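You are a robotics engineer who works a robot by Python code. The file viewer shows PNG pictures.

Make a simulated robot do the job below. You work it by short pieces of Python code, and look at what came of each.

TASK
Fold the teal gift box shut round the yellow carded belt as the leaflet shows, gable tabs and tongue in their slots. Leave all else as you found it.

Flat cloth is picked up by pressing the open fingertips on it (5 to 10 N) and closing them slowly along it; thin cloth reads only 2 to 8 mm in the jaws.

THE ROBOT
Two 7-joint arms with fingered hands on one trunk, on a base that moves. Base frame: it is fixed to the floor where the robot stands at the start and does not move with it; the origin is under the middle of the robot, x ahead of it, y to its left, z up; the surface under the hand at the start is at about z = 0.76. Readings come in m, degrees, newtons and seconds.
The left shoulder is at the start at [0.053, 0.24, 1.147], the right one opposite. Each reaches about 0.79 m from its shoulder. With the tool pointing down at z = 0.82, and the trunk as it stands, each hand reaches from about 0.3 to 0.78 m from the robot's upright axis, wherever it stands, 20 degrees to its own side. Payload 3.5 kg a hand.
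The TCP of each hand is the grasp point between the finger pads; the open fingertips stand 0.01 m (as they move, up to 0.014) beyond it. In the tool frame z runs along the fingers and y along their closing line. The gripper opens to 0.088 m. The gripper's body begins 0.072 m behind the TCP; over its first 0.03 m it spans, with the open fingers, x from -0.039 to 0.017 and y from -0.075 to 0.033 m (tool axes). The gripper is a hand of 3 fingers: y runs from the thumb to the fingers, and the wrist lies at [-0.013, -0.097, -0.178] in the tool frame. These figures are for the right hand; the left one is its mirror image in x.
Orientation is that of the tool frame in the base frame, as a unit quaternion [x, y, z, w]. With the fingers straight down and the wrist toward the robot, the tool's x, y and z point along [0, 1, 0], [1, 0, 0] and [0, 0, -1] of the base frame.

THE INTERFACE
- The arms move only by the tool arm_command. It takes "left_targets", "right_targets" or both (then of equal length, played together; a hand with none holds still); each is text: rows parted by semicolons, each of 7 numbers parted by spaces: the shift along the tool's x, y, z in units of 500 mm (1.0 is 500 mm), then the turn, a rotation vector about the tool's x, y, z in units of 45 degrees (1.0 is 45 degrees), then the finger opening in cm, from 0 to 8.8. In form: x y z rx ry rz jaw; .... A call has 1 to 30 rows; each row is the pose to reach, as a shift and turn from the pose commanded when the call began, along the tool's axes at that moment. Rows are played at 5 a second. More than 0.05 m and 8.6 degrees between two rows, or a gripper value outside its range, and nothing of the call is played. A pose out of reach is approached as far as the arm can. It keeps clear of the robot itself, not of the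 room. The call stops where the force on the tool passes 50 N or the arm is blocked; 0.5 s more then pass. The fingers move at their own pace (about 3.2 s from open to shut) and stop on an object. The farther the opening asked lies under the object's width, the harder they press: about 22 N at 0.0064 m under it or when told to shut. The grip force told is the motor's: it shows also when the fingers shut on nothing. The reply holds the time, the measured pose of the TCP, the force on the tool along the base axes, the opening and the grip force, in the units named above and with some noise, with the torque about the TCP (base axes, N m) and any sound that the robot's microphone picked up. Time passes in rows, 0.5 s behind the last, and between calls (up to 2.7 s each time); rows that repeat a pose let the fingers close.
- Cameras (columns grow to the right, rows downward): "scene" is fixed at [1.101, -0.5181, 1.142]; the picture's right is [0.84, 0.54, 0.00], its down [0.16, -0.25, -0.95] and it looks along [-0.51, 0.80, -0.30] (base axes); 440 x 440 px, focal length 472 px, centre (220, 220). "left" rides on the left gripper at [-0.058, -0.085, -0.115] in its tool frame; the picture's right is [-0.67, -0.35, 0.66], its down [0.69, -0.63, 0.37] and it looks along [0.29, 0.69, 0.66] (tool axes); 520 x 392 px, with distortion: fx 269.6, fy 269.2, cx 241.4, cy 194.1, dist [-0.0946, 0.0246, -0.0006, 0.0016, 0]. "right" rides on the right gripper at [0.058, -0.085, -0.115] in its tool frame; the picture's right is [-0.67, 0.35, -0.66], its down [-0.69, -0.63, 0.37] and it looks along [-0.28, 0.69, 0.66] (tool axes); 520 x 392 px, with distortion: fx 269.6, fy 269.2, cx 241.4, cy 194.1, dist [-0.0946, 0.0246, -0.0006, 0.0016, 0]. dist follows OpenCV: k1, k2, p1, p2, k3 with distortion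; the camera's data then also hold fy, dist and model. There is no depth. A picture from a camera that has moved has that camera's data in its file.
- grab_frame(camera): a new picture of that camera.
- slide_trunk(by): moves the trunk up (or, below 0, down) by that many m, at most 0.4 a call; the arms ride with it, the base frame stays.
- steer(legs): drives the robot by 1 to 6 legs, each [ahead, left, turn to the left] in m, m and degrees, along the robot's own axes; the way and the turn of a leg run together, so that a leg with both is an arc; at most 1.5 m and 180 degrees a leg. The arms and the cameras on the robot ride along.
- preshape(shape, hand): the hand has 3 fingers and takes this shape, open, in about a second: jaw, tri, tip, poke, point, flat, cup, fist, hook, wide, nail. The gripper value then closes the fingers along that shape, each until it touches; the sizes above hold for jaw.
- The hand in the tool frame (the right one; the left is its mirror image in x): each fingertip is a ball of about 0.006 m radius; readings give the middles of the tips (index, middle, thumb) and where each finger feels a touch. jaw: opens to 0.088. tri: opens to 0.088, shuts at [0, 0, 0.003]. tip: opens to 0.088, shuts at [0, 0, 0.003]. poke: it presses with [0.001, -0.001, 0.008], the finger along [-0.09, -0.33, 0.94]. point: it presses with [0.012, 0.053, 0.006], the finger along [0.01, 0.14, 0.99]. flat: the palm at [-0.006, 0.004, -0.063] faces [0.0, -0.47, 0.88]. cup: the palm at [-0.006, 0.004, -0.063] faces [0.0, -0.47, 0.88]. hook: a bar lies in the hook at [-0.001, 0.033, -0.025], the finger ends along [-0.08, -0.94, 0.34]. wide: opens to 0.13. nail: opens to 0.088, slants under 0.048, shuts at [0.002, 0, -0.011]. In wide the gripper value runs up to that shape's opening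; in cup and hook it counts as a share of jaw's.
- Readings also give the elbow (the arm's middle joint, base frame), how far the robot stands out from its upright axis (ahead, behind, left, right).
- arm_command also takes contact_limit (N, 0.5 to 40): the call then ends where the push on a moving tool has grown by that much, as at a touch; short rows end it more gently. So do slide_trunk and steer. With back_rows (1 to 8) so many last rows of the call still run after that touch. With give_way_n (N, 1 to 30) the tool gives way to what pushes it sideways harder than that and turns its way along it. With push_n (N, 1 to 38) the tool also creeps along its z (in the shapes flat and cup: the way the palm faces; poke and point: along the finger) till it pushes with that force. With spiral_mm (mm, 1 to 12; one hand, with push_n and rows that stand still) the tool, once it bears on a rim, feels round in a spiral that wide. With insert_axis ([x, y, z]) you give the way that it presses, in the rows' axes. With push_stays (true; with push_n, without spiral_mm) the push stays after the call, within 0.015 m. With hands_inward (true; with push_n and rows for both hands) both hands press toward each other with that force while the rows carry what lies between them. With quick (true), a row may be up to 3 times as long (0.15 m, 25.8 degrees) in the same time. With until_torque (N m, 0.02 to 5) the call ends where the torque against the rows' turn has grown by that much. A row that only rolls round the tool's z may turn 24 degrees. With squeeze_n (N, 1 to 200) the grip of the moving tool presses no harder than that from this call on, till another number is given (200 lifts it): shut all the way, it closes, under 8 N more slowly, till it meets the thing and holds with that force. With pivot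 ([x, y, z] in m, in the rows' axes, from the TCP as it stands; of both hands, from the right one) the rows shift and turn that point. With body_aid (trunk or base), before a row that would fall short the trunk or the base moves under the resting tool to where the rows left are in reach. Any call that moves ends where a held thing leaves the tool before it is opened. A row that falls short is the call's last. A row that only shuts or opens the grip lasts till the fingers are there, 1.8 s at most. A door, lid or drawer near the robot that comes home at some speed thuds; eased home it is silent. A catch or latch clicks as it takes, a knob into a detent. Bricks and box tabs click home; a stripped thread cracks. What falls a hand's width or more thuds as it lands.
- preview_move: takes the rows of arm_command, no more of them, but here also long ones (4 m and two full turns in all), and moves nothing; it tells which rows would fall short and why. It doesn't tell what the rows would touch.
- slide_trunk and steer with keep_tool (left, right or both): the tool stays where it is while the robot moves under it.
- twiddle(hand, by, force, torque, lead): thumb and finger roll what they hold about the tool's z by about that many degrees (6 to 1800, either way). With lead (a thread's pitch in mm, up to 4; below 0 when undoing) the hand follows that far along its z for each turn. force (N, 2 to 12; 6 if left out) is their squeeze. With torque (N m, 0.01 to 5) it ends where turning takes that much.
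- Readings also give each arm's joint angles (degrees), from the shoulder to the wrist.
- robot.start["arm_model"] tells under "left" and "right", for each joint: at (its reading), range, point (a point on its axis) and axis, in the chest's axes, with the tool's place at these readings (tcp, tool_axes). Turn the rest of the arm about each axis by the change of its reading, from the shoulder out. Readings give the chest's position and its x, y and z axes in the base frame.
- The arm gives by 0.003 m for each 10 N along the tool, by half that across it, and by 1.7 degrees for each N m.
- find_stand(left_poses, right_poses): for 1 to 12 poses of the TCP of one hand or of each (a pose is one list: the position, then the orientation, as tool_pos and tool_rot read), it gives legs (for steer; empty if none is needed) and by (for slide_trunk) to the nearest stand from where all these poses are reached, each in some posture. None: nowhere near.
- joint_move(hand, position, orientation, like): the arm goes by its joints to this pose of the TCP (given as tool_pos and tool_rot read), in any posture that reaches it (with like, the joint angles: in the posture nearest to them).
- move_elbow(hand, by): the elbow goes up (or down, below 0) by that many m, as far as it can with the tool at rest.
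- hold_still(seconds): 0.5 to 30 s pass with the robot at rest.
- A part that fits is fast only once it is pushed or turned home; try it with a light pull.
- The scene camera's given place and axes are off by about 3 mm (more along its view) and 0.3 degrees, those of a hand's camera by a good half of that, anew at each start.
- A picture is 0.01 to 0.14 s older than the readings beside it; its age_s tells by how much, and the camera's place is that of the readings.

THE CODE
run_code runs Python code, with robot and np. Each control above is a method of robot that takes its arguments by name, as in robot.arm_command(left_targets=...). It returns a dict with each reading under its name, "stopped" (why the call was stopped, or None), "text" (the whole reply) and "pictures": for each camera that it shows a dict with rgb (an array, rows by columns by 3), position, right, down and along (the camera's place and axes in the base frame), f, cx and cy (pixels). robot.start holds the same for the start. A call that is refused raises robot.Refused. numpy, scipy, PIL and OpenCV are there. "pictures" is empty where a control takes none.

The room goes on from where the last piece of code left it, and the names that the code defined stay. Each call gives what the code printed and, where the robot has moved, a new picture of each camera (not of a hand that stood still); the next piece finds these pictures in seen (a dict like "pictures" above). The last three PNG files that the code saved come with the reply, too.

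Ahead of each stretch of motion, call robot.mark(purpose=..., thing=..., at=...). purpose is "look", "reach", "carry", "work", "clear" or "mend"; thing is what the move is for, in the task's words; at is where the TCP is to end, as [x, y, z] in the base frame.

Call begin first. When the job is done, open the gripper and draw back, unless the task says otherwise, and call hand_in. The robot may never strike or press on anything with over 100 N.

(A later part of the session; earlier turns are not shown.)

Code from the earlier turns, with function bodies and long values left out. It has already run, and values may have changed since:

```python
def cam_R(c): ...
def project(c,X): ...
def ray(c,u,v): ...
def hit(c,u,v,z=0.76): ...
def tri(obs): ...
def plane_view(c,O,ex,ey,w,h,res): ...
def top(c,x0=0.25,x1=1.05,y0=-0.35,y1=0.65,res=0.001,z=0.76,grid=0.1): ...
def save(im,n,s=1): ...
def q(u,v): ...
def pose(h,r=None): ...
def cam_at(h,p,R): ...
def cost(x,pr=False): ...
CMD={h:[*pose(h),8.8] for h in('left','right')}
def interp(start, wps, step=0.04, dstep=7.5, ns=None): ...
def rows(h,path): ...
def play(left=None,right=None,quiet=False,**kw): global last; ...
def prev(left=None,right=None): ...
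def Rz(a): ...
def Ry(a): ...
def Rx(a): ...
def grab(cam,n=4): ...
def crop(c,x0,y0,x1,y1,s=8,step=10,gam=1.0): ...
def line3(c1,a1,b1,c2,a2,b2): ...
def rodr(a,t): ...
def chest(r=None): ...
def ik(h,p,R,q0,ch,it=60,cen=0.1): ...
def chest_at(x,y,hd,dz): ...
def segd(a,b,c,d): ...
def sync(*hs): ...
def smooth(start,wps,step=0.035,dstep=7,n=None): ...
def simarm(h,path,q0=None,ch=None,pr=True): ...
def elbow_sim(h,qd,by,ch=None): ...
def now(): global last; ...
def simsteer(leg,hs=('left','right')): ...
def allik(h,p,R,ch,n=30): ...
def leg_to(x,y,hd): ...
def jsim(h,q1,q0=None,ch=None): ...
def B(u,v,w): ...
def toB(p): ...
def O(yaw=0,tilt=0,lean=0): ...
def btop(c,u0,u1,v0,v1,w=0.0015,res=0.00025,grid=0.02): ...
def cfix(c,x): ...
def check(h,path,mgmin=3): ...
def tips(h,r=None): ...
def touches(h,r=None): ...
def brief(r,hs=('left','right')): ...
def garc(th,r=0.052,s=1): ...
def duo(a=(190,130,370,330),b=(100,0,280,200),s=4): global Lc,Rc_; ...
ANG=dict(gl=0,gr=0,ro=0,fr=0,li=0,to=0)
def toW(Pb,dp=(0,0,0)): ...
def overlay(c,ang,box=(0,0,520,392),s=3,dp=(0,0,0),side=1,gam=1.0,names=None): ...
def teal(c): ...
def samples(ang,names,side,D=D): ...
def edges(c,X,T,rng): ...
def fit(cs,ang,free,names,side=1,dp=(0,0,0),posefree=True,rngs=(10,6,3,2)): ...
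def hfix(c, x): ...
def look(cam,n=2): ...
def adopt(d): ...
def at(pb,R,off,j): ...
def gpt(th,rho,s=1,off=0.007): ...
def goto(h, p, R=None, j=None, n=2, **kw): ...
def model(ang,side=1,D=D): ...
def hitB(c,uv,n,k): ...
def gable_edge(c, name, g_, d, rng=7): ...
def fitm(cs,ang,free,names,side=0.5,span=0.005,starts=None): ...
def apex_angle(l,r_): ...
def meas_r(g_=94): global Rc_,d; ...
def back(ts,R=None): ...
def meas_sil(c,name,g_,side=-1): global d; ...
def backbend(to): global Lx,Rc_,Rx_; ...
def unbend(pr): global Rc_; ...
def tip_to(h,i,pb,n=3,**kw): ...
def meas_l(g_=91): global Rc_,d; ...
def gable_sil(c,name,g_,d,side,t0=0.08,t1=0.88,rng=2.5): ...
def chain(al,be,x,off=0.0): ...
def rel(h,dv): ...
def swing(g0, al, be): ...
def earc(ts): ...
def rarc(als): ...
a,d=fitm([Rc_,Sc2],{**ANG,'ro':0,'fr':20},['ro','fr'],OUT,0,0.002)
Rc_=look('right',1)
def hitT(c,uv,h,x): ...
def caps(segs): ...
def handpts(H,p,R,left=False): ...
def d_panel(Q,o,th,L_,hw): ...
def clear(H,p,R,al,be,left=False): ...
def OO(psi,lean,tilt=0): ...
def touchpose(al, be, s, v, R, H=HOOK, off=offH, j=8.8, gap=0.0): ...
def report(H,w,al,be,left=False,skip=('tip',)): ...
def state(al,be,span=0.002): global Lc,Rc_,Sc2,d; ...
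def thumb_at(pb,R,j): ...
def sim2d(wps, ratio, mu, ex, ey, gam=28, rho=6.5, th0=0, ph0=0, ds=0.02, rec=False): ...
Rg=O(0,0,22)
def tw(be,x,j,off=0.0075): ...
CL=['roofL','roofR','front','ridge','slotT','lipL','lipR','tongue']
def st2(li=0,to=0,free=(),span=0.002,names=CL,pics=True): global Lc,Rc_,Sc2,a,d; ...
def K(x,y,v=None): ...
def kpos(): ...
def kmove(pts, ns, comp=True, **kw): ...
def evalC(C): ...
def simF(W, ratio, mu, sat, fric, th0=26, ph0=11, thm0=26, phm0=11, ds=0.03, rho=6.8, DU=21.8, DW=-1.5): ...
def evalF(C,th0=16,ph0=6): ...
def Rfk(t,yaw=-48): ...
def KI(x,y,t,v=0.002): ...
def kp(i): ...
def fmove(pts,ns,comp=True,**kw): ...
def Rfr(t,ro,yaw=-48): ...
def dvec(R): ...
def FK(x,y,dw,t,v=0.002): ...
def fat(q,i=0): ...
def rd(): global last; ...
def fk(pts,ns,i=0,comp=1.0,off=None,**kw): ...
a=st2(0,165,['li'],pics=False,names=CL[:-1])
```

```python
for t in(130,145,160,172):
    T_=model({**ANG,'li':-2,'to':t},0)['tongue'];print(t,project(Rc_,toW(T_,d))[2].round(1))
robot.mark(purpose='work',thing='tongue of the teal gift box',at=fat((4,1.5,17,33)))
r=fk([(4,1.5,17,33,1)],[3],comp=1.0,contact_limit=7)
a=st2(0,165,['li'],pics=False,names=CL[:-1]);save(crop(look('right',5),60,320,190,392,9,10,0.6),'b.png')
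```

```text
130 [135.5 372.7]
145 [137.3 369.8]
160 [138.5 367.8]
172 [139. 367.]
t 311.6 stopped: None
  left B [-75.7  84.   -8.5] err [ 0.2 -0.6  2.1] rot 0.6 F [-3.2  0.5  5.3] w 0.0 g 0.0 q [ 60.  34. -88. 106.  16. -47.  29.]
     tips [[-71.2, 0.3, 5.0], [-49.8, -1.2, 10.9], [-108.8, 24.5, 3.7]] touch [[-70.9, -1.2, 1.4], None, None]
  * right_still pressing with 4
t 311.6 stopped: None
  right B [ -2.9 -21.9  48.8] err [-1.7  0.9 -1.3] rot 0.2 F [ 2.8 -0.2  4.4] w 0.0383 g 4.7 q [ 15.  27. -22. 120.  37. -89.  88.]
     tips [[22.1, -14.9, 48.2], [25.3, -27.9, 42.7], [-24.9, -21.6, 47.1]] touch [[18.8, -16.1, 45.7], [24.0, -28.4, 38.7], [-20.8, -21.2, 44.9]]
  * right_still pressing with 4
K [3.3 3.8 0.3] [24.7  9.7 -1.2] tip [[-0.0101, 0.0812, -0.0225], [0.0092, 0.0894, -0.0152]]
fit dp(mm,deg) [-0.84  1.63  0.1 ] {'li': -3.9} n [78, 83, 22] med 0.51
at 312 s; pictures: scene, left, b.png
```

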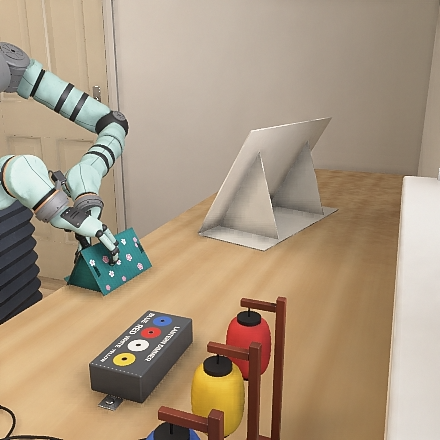

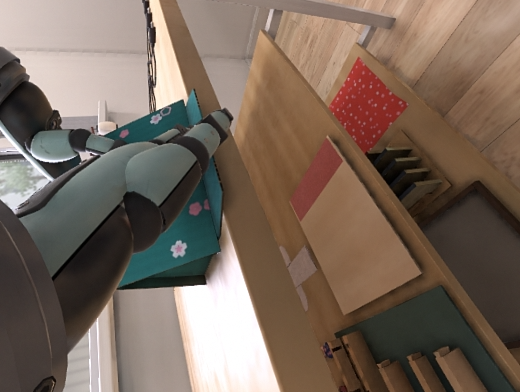

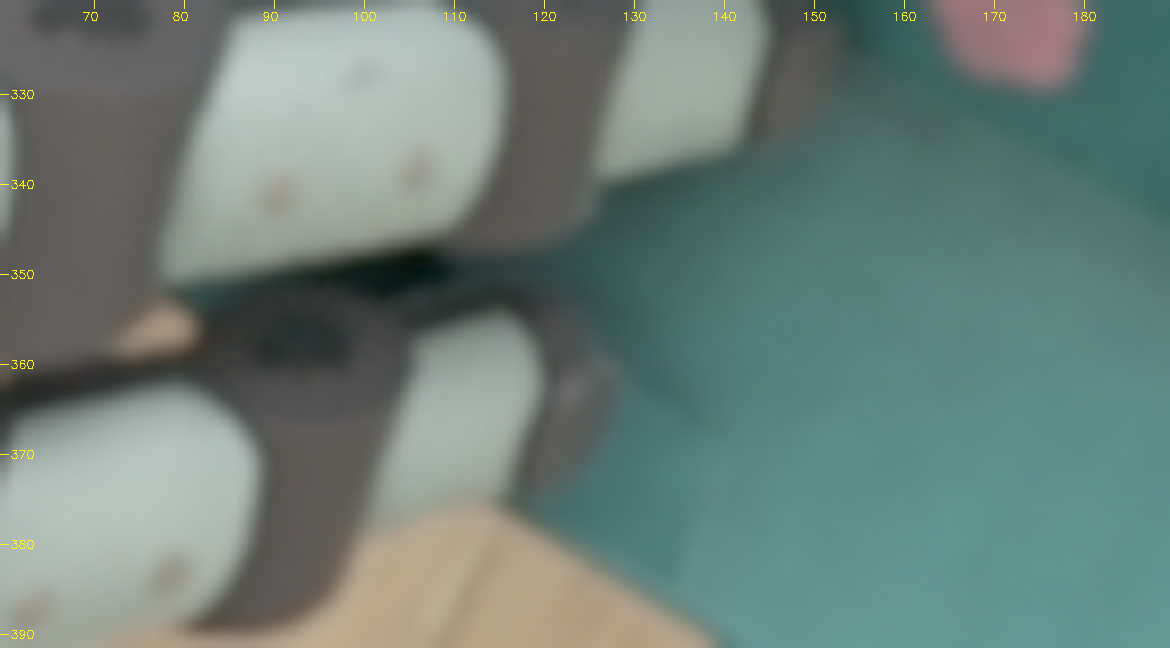

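```python
robot.mark(purpose='reach',thing='lip of the teal gift box',at=fat((-11,-5,22,10),1))
r=fk([(22,19,18,30,-1),(16,27,19,25,0),(2,30,20,18,1),(-12,23,21,13,2),(-15,9,22,10,2),(-11,-5,22,10,2)],[2,1,1,1,1,1],i=1,comp=0.5)
a=st2(5,90,['li','to']);save(crop(look('right',5),60,320,190,392,9,10,0.6),'a.png')
```

```text
t 313.7 stopped: None
  left B [-131.2   73.   -42.2] err [ 1.2  1.5 -2.8] rot 0.7 F [-0.1 -0.1 -0.6] w 0.0807 g 0.0 q [ 43.  34. -82. 109.   5. -48.  43.]
     tips [[-106.7, -0.2, -12.0], [-84.5, 2.9, -7.5], [-148.3, 13.1, -12.2]] touch [None, None, None]
  * right_still pressing with 4
t 313.7 stopped: None
  right B [ -2.9 -21.8  48.6] err [-1.7  1.  -1.5] rot 0.1 F [ 0.1 -0.   3.8] w 0.038 g 4.8 q [ 15.  27. -22. 120.  37. -90.  88.]
     tips [[22.1, -14.8, 47.9], [25.4, -27.8, 42.5], [-24.9, -21.5, 46.9]] touch [[17.3, -15.9, 45.9], [23.3, -29.2, 38.7], [-20.9, -20.9, 45.3]]
  * right_still pressing with 4
K [-32.2 -13.2  -0.2] [-10.   -8.7   2.9] tip [[-0.0104, 0.0794, -0.0215], [0.0092, 0.0894, -0.0152]]
fit dp(mm,deg) [-1.71  1.15  0.4 ] {'li': 4.3, 'to': 104.6} n [94, 70, 22] med 0.51
at 314 s; pictures: scene, left, b.png, c.png, a.png
```

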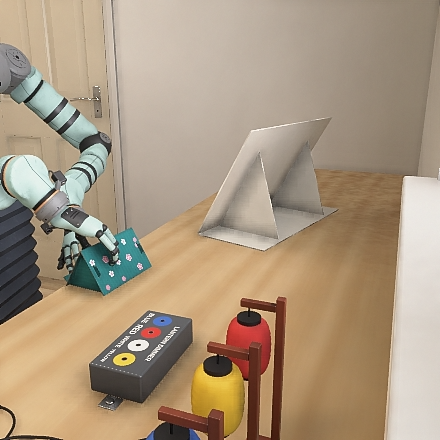

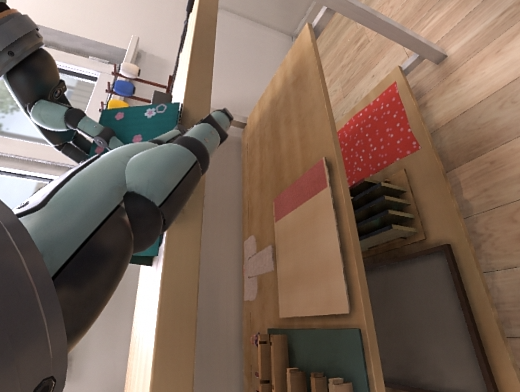

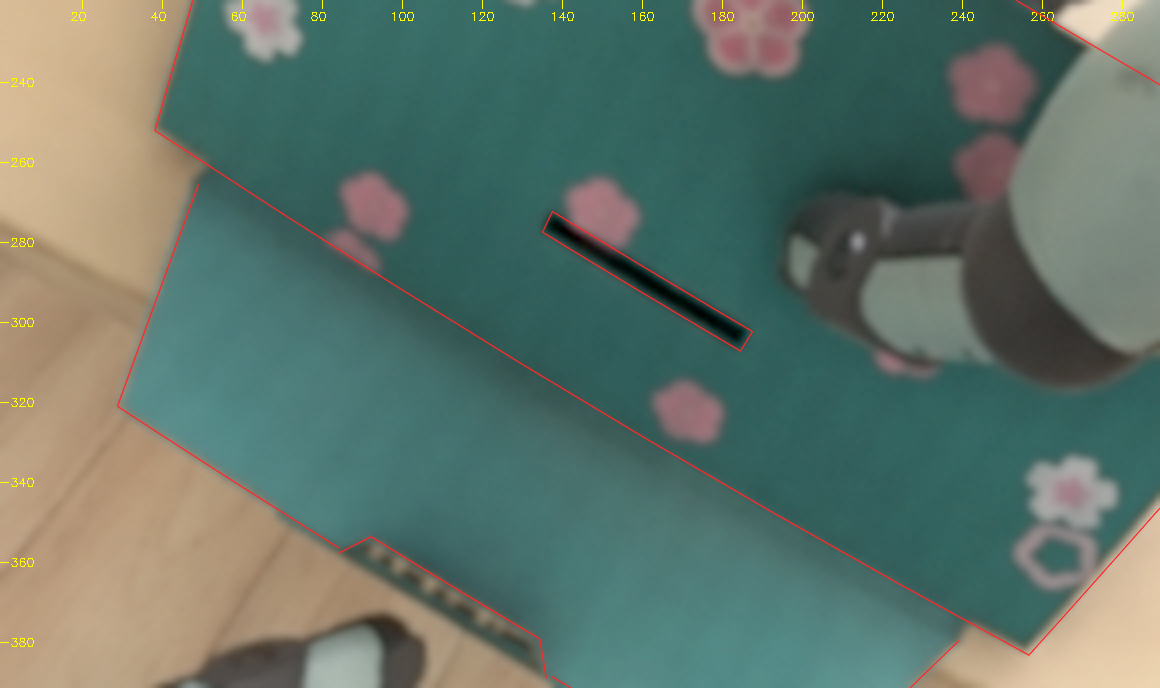

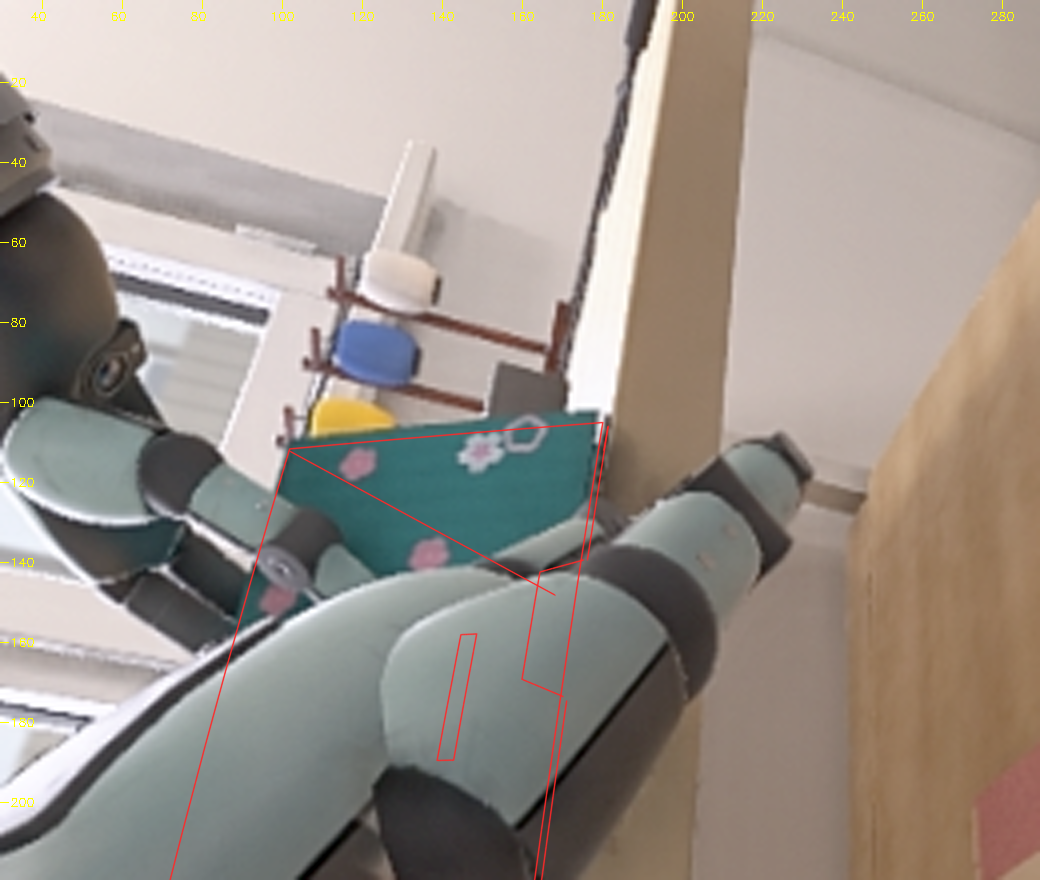

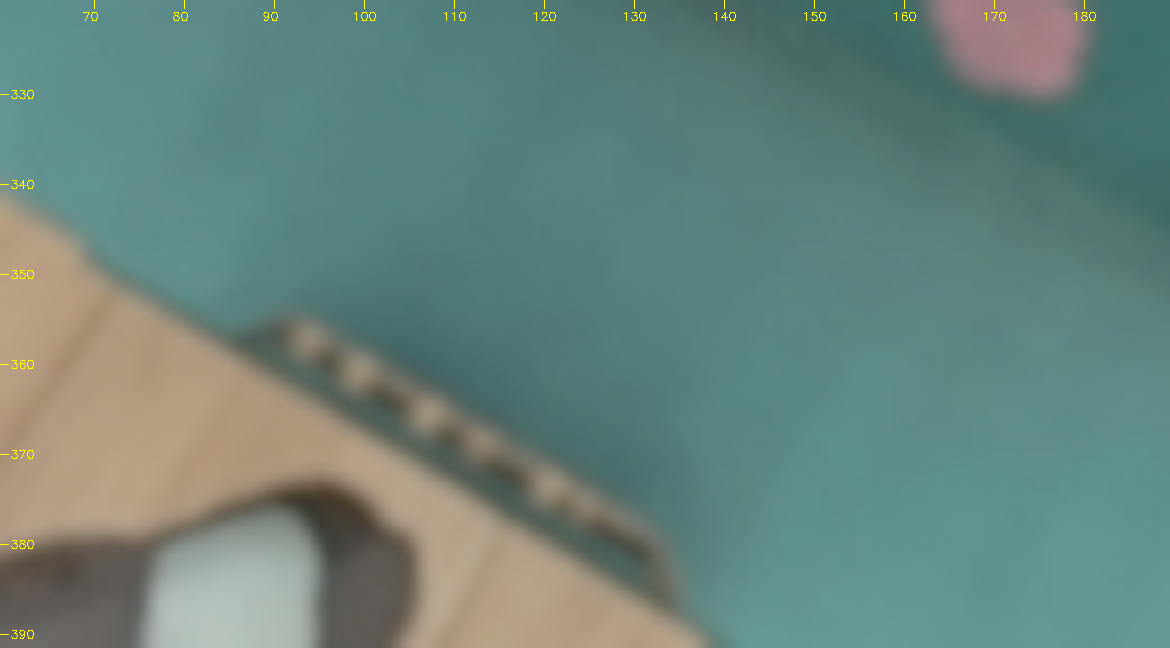

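```python
robot.mark(purpose='work',thing='lip of the teal gift box',at=fat((21,21.5,18,10),1))
r=fk([(-3.5,-6.5,22,10,2),(-1.2,3.1,22,10,2),(4.9,13.3,22,10,2),(13.4,19.5,20,10,2),(21,21.5,18,10,2)],[1,2,2,2,2],i=1,comp=0.5,contact_limit=8)
a=st2(95,97,['li']);save(crop(look('right',5),90,240,220,350,8,10,0.6),'a.png')
```

```text
t 316.1 stopped: None
  left B [-102.    71.1   -9.2] err [ 0.8 -0.5  0.4] rot 0.6 F [-1.1  0.3 -0.4] w 0.0807 g 0.1 q [ 52.  34. -81. 109.  21. -51.  41.]
     tips [[-75.0, -2.0, 19.3], [-52.2, 1.2, 24.7], [-116.6, 11.1, 21.9]] touch [None, [-45.4, -3.0, 26.2], None]
  * right_still pressing with 4
t 316.1 stopped: None
  right B [ -2.5 -22.1  48.7] err [-1.3  0.7 -1.4] rot 0.1 F [2.2 0.3 4.2] w 0.038 g 3.9 q [ 15.  27. -22. 121.  37. -89.  88.]
     tips [[22.5, -15.0, 48.0], [25.7, -28.0, 42.6], [-24.5, -21.8, 47.0]] touch [[19.0, -15.8, 45.5], [22.8, -29.4, 38.3], [-19.8, -21.5, 45.1]]
  * right_still pressing with 4
K [-0.5 18.1 -2. ] [22.3 23.5  1.2] tip [[-0.0104, 0.0794, -0.0215], [0.0103, 0.09, -0.0174]]
fit dp(mm,deg) [-1.21  0.46  0.48] {'li': 98.8} n [63, 71, 24] med 0.5
at 316 s; pictures: scene, left, b.png, c.png, a.png
```

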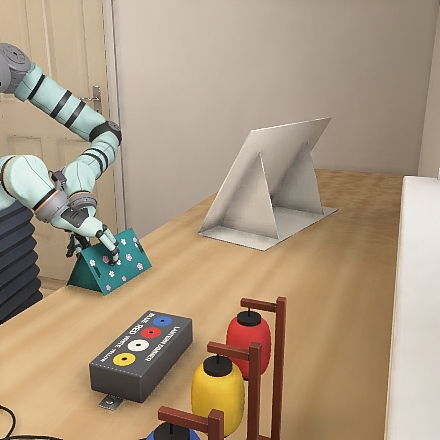

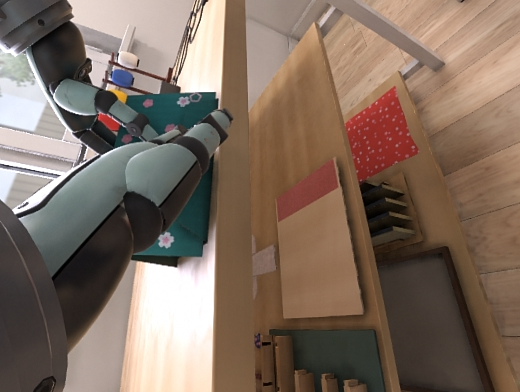

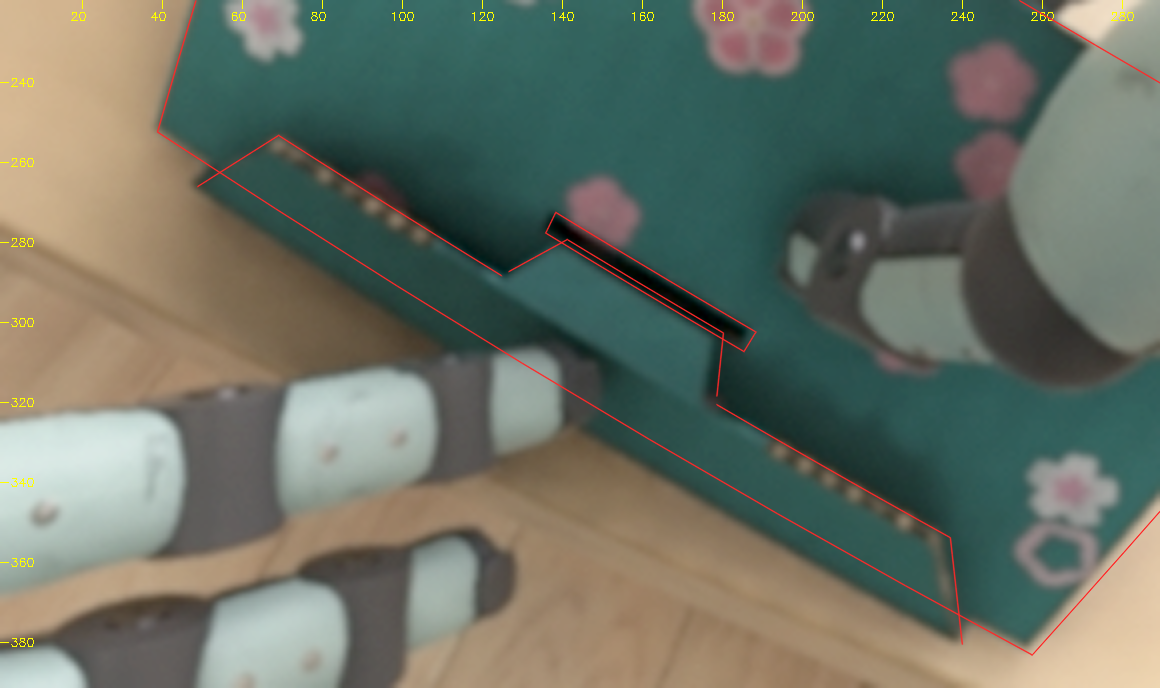

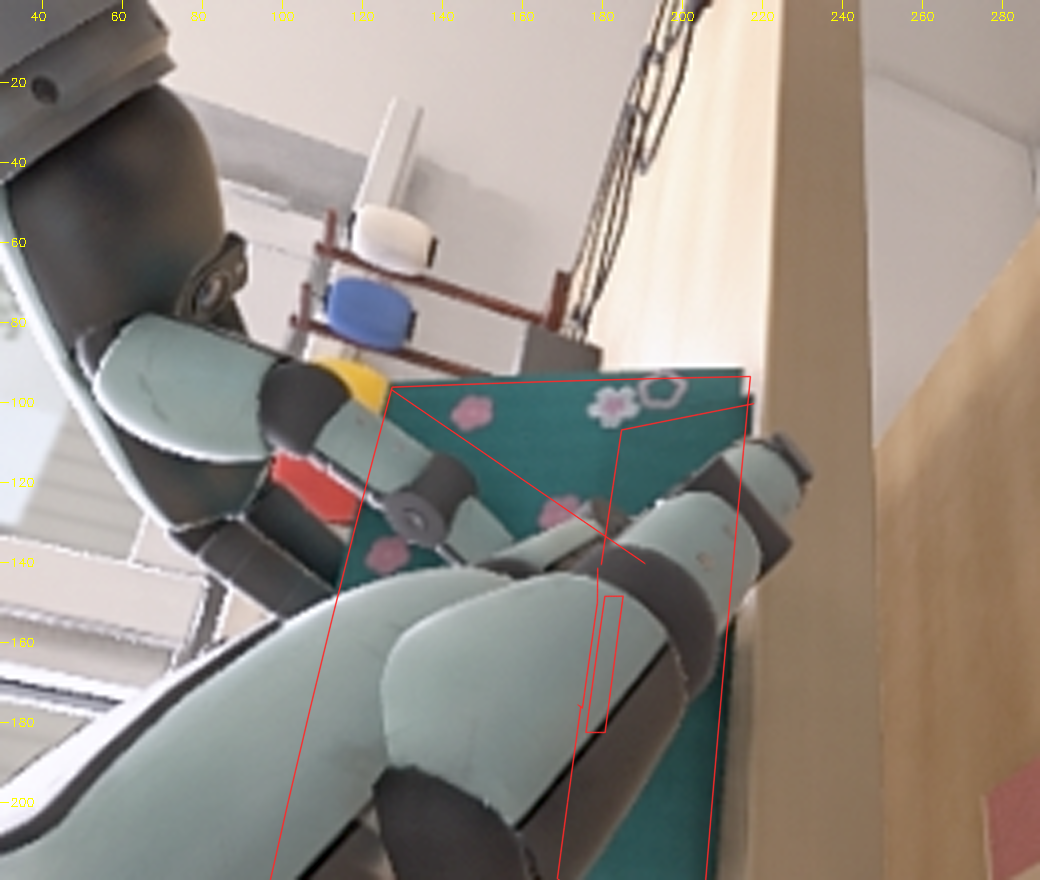

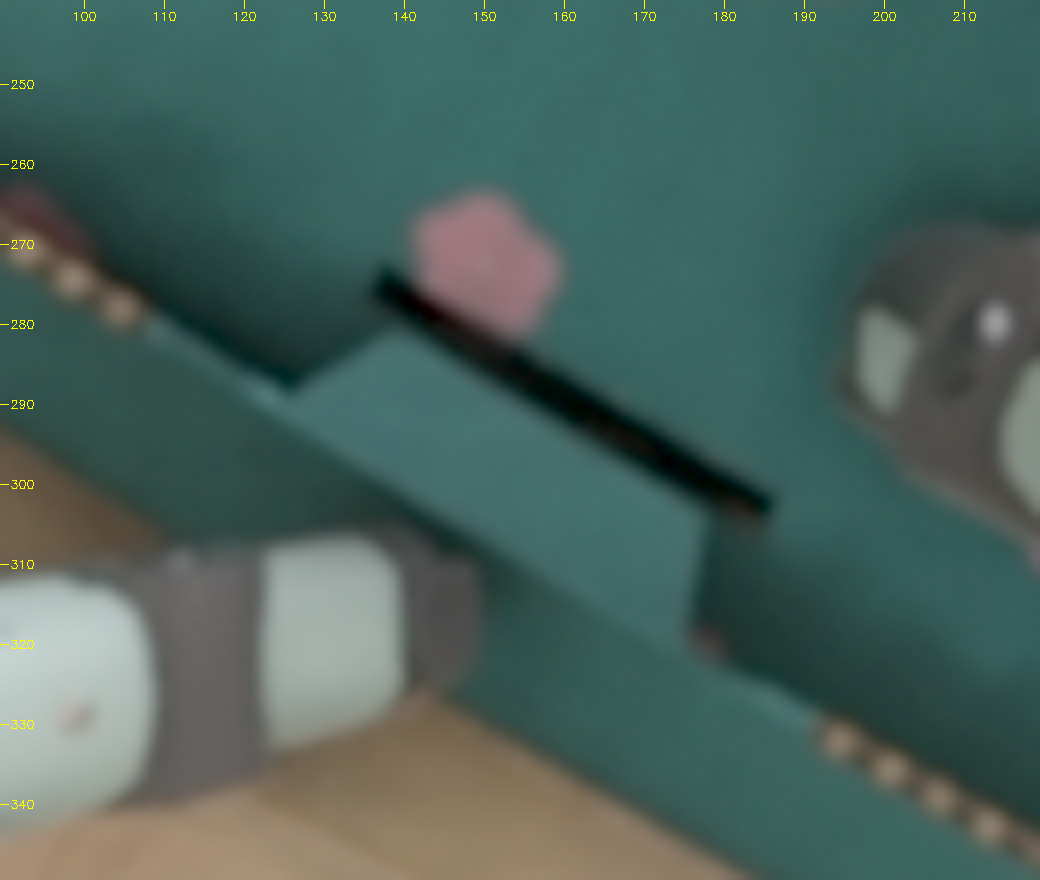

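```python
robot.mark(purpose='work',thing='tongue into its slot',at=fat((33,21.3,18,10),1))
r=fk([(27,23,18,10,2),(33,21.3,18,10,2)],[4,5],i=1,comp=1.0,contact_limit=4.5)
a=st2(118,97,['li'],names=CL[:-1]);save(crop(look('right',5),90,230,220,340,8,10,0.6),'a.png')
```

```text
t 318.4 stopped: None
  left B [-90.9  71.8  -9. ] err [0.2 0.2 3.3] rot 0.2 F [-2.2  0.6  2.6] w 0.0807 g 0.0 q [ 53.  33. -81. 107.  21. -49.  40.]
     tips [[-64.3, -1.2, 20.1], [-42.3, 2.4, 24.0], [-105.8, 12.1, 22.4]] touch [None, [-37.3, 0.4, 23.7], None]
  * right_still pressing with 4
  * heard click
t 318.4 stopped: None
  right B [ -2.7 -22.   48.7] err [-1.5  0.8 -1.4] rot 0.1 F [1.9 0.2 4.2] w 0.038 g 4.5 q [ 15.  27. -22. 120.  37. -89.  88.]
     tips [[22.3, -15.0, 48.1], [25.5, -28.0, 42.6], [-24.7, -21.7, 47.0]] touch [[19.3, -15.0, 46.5], [23.8, -29.2, 38.5], [-20.9, -21.1, 44.5]]
  * right_still pressing with 4
  * heard click
K [10.2 18.9 -1.2] [32.2 22.8  2.4] tip [[-0.0104, 0.0794, -0.0215], [0.0094, 0.0889, -0.0162]]
fit dp(mm,deg) [-1.01  0.38  0.64] {'li': 92.6} n [56, 74, 22] med 0.49
at 318 s; pictures: scene, left, b.png, c.png, a.png
```

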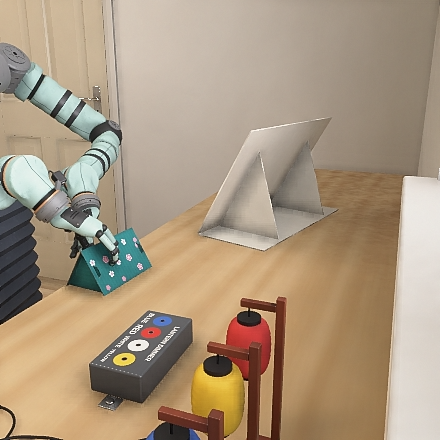

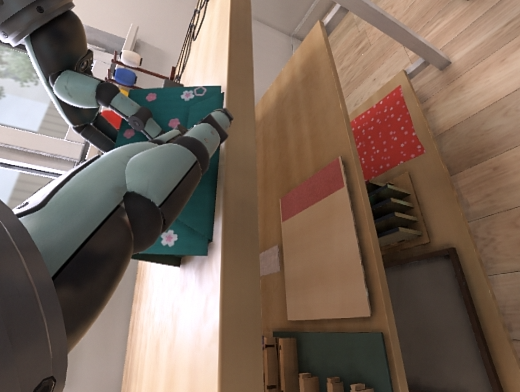

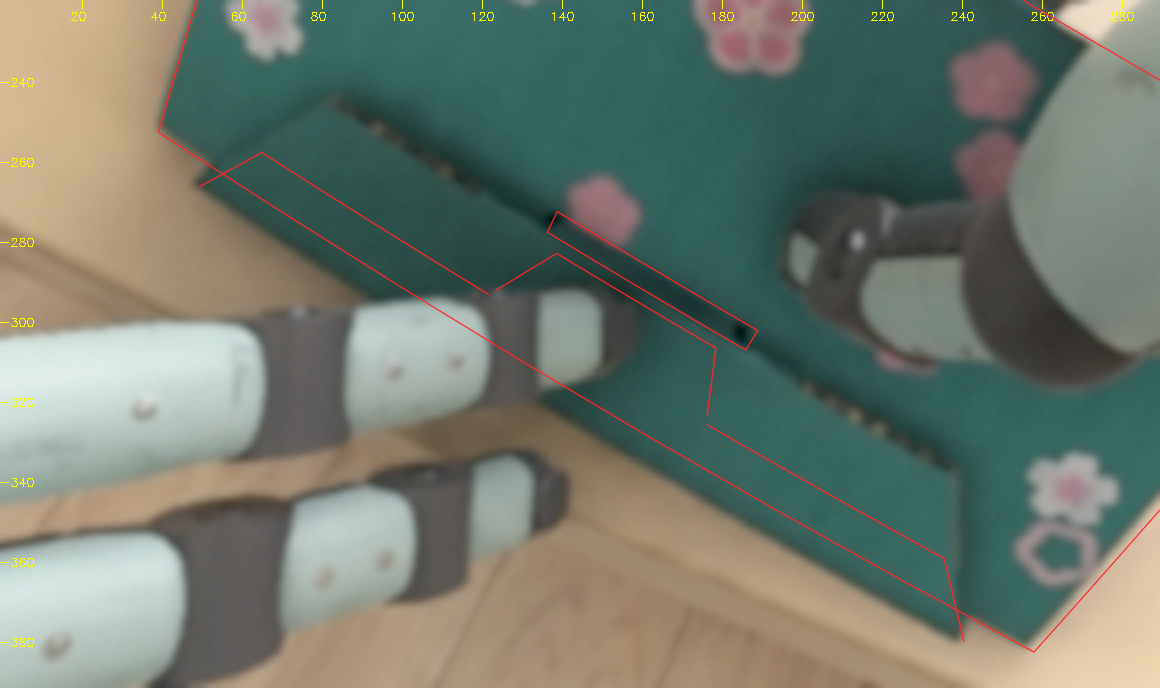

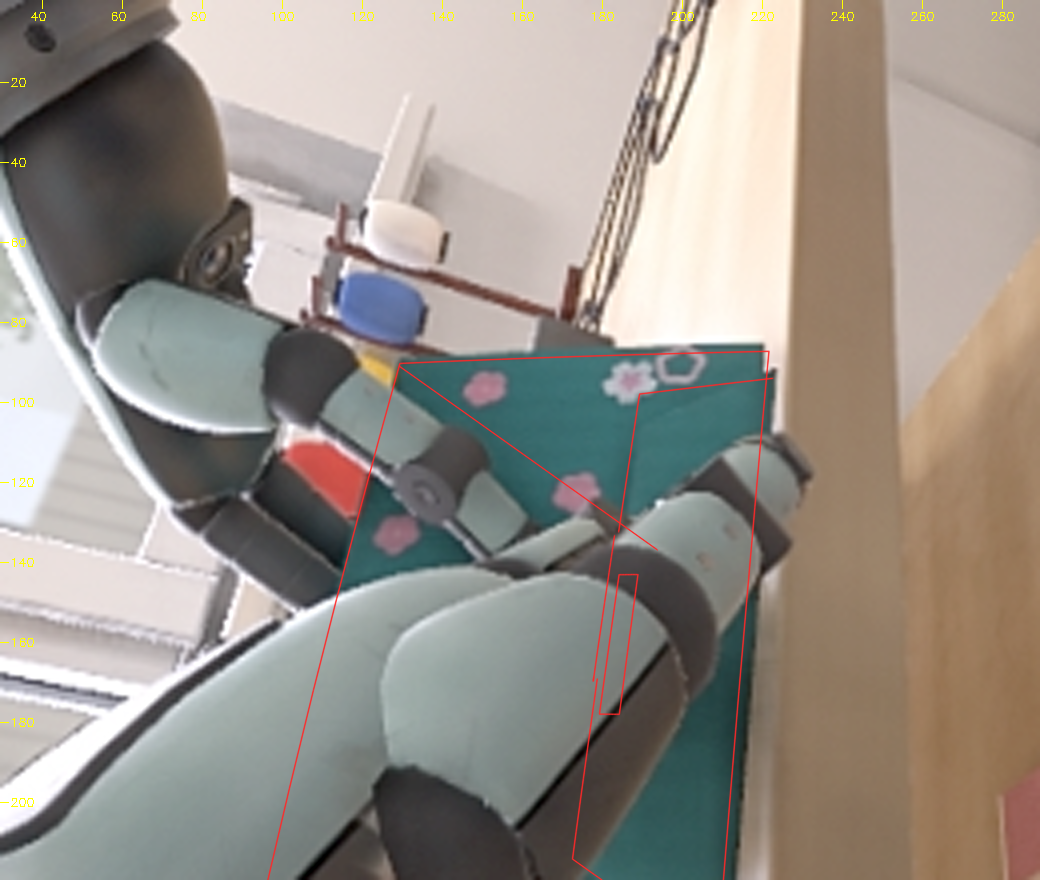

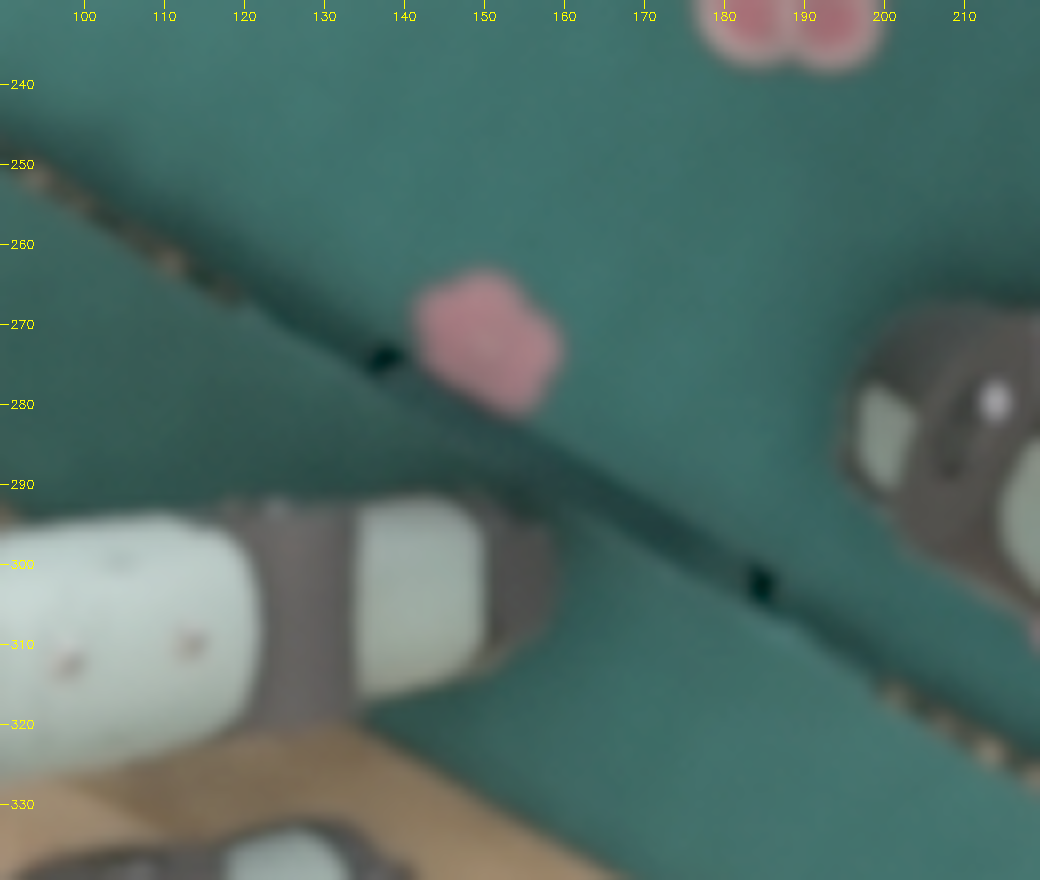

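```python
for t in(112,116,120,123):
    M_=model({**ANG,'li':t,'to':95},0);print(t,project(Rc_,toW(M_['lipL'],d))[1].round(1),project(Rc_,toW(M_['lipR'],d))[1].round(1))
robot.mark(purpose='work',thing='tongue into its slot',at=fat((34,22,18,10),1))
r=fk([(34,22,18,10,2)],[3],i=1,comp=1.0,contact_limit=3)
Rp=look('right',5);save(crop(Rp,30,220,270,392,5,20,0.6),'a.png')
R0=CMD['left'][1]
pl=smooth(CMD['left'],[(rel('left',[-0.012,0.002,0.008]),R0,8.8),(rel('left',[-0.035,0.04,0.035]),R0,8.8),(rel('left',[-0.04,0.09,0.06]),Rfr(8,0),8.8)],step=0.025)
if check('left',pl):
    robot.mark(purpose='clear',thing='lip of the teal gift box',at=pl[-1][0].tolist())
    r=play(left=pl);brief(r,['right'])
Rq=look('right',5);save(crop(Rq,30,220,270,392,5,20,0.6),'b.png')
```

```text
112 [ 78.8 245.8] [240.9 342.1]
116 [ 81.3 244. ] [241.6 339.1]
120 [ 83.8 242.4] [242.2 336.4]
123 [ 85.6 241.3] [242.6 334.4]
t 319.6 stopped: None
  left B [-88.9  70.8 -12.8] err [ 0.3 -0.3 -2.8] rot 0.4 F [-2.9 -0.1  2.5] w 0.0807 g 0.0 q [ 53.  33. -81. 106.  21. -48.  40.]
     tips [[-62.6, -2.2, 16.3], [-40.2, 0.1, 20.5], [-104.1, 11.1, 18.5]] touch [None, [-35.3, -1.9, 21.1], None]
  * right_still pressing with 4
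t 319.6 stopped: None
  right B [ -2.6 -22.   48.6] err [-1.4  0.7 -1.5] rot 0.2 F [ 2.  -0.3  4.1] w 0.0384 g 4.6 q [ 15.  27. -22. 120.  37. -89.  88.]
     tips [[24.0, -15.2, 47.7], [26.3, -28.1, 42.5], [-24.6, -21.7, 46.9]] touch [[19.2, -16.0, 46.0], [23.4, -28.7, 38.3], [-20.1, -21.2, 44.5]]
  * right_still pressing with 4
K [11.9 15.1 -2.2] [34.3 19.3  0.1] tip [[-0.0104, 0.0794, -0.0215], [0.0091, 0.0902, -0.0163]]
Traceback (most recent call last):
  File "code31", line 3, in check
    o=simarm(h,path,pr=False);e=max(x[1] for x in o);mg=min(x[3] for x in o)
  File "code12", line 13, in simarm
    qd,e,pts,mg=ik(h,p,R,qd,ch,9,0.02);out.append((qd,e,pts,mg))
                ~~^^^^^^^^^^^^^^^^^^^^
  File "code8", line 20, in ik
    pp,RR,pts,J=fk(h,qd,ch,True)
                ~~^^^^^^^^^^^^^^
  File "code140", line 3, in fk
    off=np.array(last['left_fingertips'][i] if off is None else off);p,R=pose('left');c0=CMD['left'][0]+CMD['left'][1].apply(off)
                 ~~~~~~~~~~~~~~~~~~~~~~~^^^
TypeError: list indices must be integers or slices, not tuple
at 320 s; pictures: scene, a.png
```

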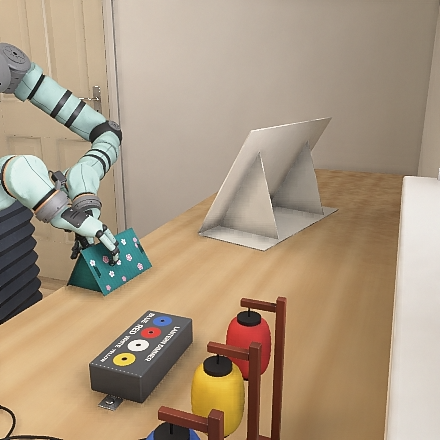

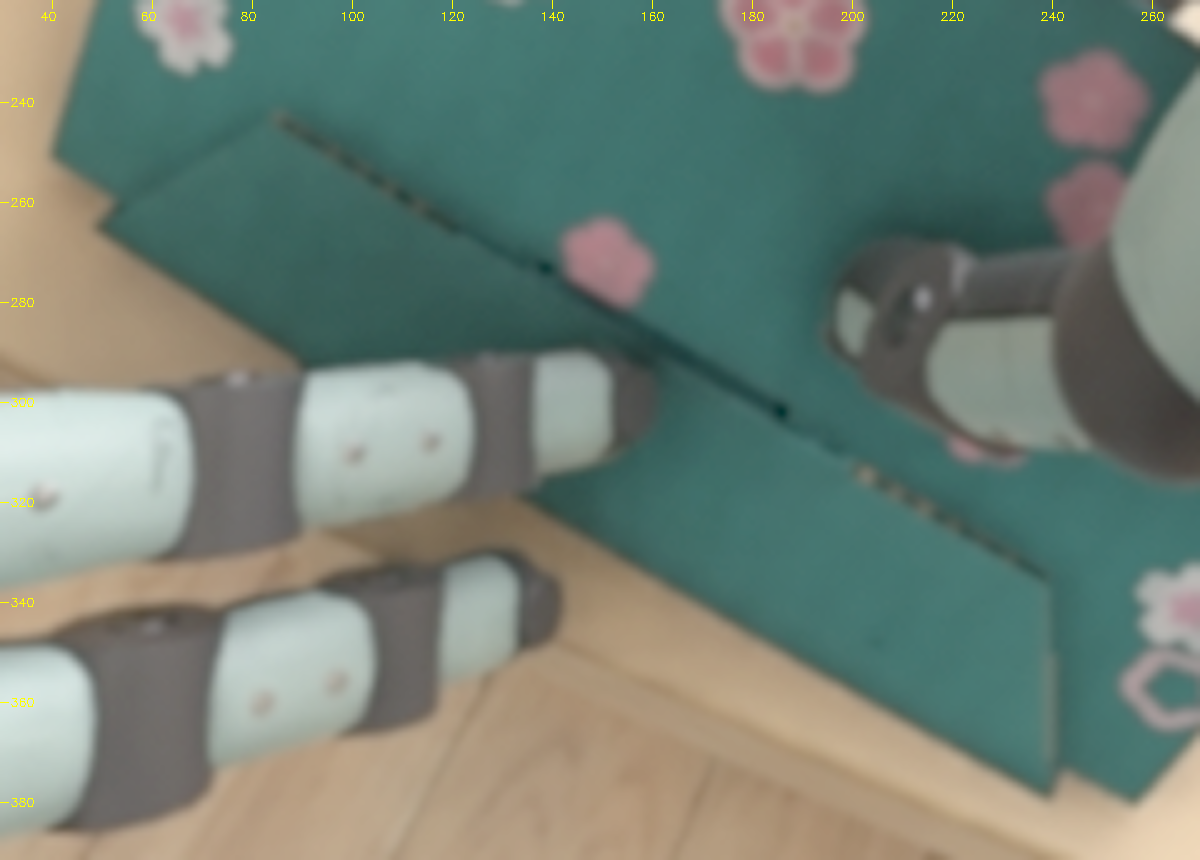

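```python
import linecache,ast
fkmove=fk
s8=''.join(linecache.getlines(ik.__code__.co_filename))
for nd in ast.parse(s8).body:
    if isinstance(nd,ast.FunctionDef) and nd.name=='fk': exec(ast.get_source_segment(s8,nd))
assert fk is not fkmove
R0=CMD['left'][1]
pl=smooth(CMD['left'],[(rel('left',[-0.012,0.002,0.008]),R0,8.8),(rel('left',[-0.04,0.03,0.035]),R0,8.8),(rel('left',[-0.06,0.07,0.065]),Rfr(10,0),8.8)],step=0.025)
if check('left',pl):
    robot.mark(purpose='clear',thing='lip of the teal gift box',at=pl[-1][0].tolist())
    r=play(left=pl);brief(r,['right'])
Rq=look('right',5);save(crop(Rq,30,220,270,392,5,20,0.6),'b.png')
```

```text
sim left: err 0.0000 margin 18 leaf 0.244 q [ 57.  53. -78. 126.  42. -51.  45.] elbow [0.058 0.528 1.042] min wrist z 0.908
t 321.2 stopped: None
  left B [-150.6  140.2   52.9] err [-1.3 -1.  -2.1] rot 0.6 F [-0.2 -0.7 -0.9] w 0.0807 g 0.0 q [ 57.  53. -78. 127.  42. -52.  46.]
     tips [[-109.3, 74.1, 81.3], [-87.5, 80.2, 79.6], [-150.6, 83.3, 92.2]] touch [None, None, None]
  * right_still pressing with 4
t 321.2 stopped: None
  right B [ -2.6 -22.   48.8] err [-1.4  0.7 -1.3] rot 0.3 F [ 1.5 -0.7  3.9] w 0.0367 g 0.9 q [ 15.  27. -22. 120.  37. -89.  88.]
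     tips [[22.8, -15.4, 46.5], [25.5, -28.3, 42.5], [-25.7, -21.0, 45.9]] touch [[19.2, -15.2, 45.6], [22.4, -29.0, 41.0], [-21.1, -21.1, 43.9]]
  * right_still pressing with 4
at 321 s; pictures: scene, left, b.png
```

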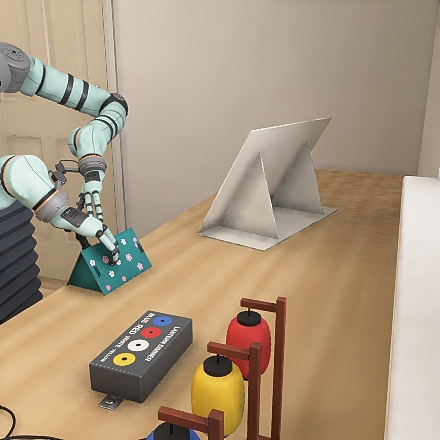

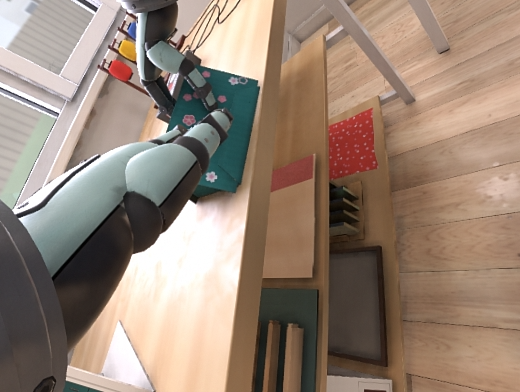

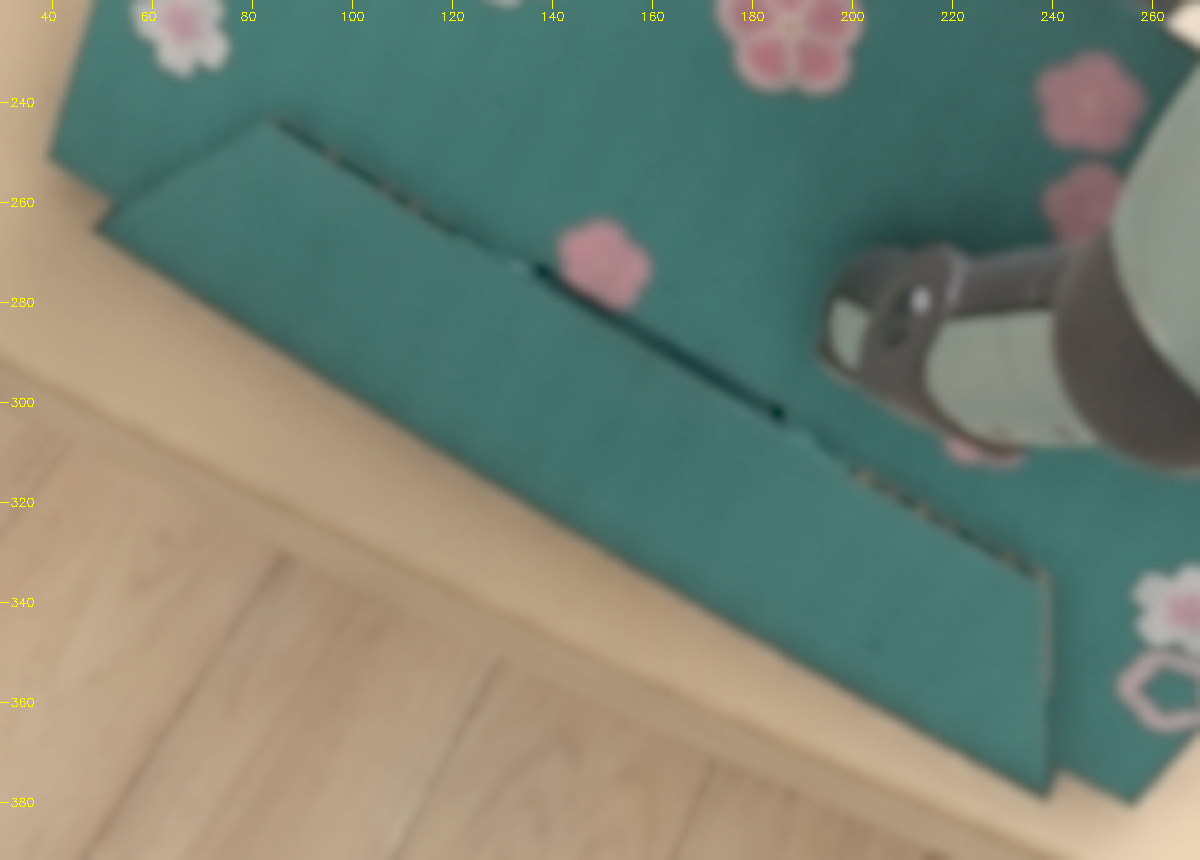

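```python
p1=interp(CMD['right'],[(rel('right',[0,-0.0004,0.001]),Rg,5.0),(rel('right',[0,-0.001,0.003]),Rg,6.0)],ns=[2,2])
p2=smooth(p1[-1],[(rel('right',[0,-0.008,0.025]),Rg,7.0),(rel('right',[-0.005,-0.03,0.07]),Rg,8.2),(rel('right',[-0.03,-0.08,0.115]),O(5,0,28),8.8)],step=0.022)
if check('right',p1+p2):
    robot.mark(purpose='clear',thing='teal gift box',at=p2[-1][0].tolist())
    r=play(right=p1+p2)
last=robot.hold_still(seconds=3);brief(last)
Rc_=look('right',4);Sc2=look('scene',4);Lc=look('left',4)
a,d=fitm([Rc_,Sc2,Lc],{**ANG,'li':120,'to':95},['ro','fr'],['roofL','roofR','front','ridge'],0,0.002)
save(crop(Sc2,40,205,170,310,8,20,0.8),'a.png');save(crop(Rc_,0,150,300,392,4,20,0.7),'b.png');save(crop(Lc,130,40,310,220,5,20,0.7),'c.png')
```

```text
sim right: err 0.0000 margin 4 leaf 0.319 q [  8.  38.  -0. 140.  65. -99.  88.] elbow [ 0.228 -0.325  0.914] min wrist z 0.97
t 323.9 stopped: None
  right B [-34.  -98.5 162.1] err [-2.8  4.2 -3. ] rot 0.5 F [-0.2  0.3  0.6] w 0.0856 g 0.0 q [   8.   37.   -1.  141.   66. -102.   89.]
     tips [[14.1, -88.4, 164.9], [17.2, -100.6, 156.9], [-84.7, -102.5, 159.6]] touch [None, None, None]
t 326.9 stopped: None
  left B [-150.1  139.9   52.8] err [-0.9 -1.2 -2.2] rot 0.5 F [-0.   0.1 -0. ] w 0.0807 g 0.0 q [ 57.  53. -78. 126.  42. -52.  46.]
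     tips [[-108.9, 73.8, 81.1], [-87.1, 79.9, 79.5], [-150.2, 82.9, 91.9]] touch [None, None, None]
  right B [-33.6 -98.2 161.8] err [-2.5  4.6 -3.3] rot 0.6 F [0. 0. 0.] w 0.0864 g 0.1 q [   8.   37.   -1.  141.   66. -102.   89.]
     tips [[14.4, -88.1, 164.5], [17.5, -100.3, 156.5], [-84.3, -102.1, 159.4]] touch [None, None, None]
fit dp(mm,deg) [1.16 0.19 0.73] {'ro': 121.1, 'fr': 116.9} n [101, 78, 27] med 0.35
at 327 s; pictures: scene, right, a.png, b.png, c.png
```

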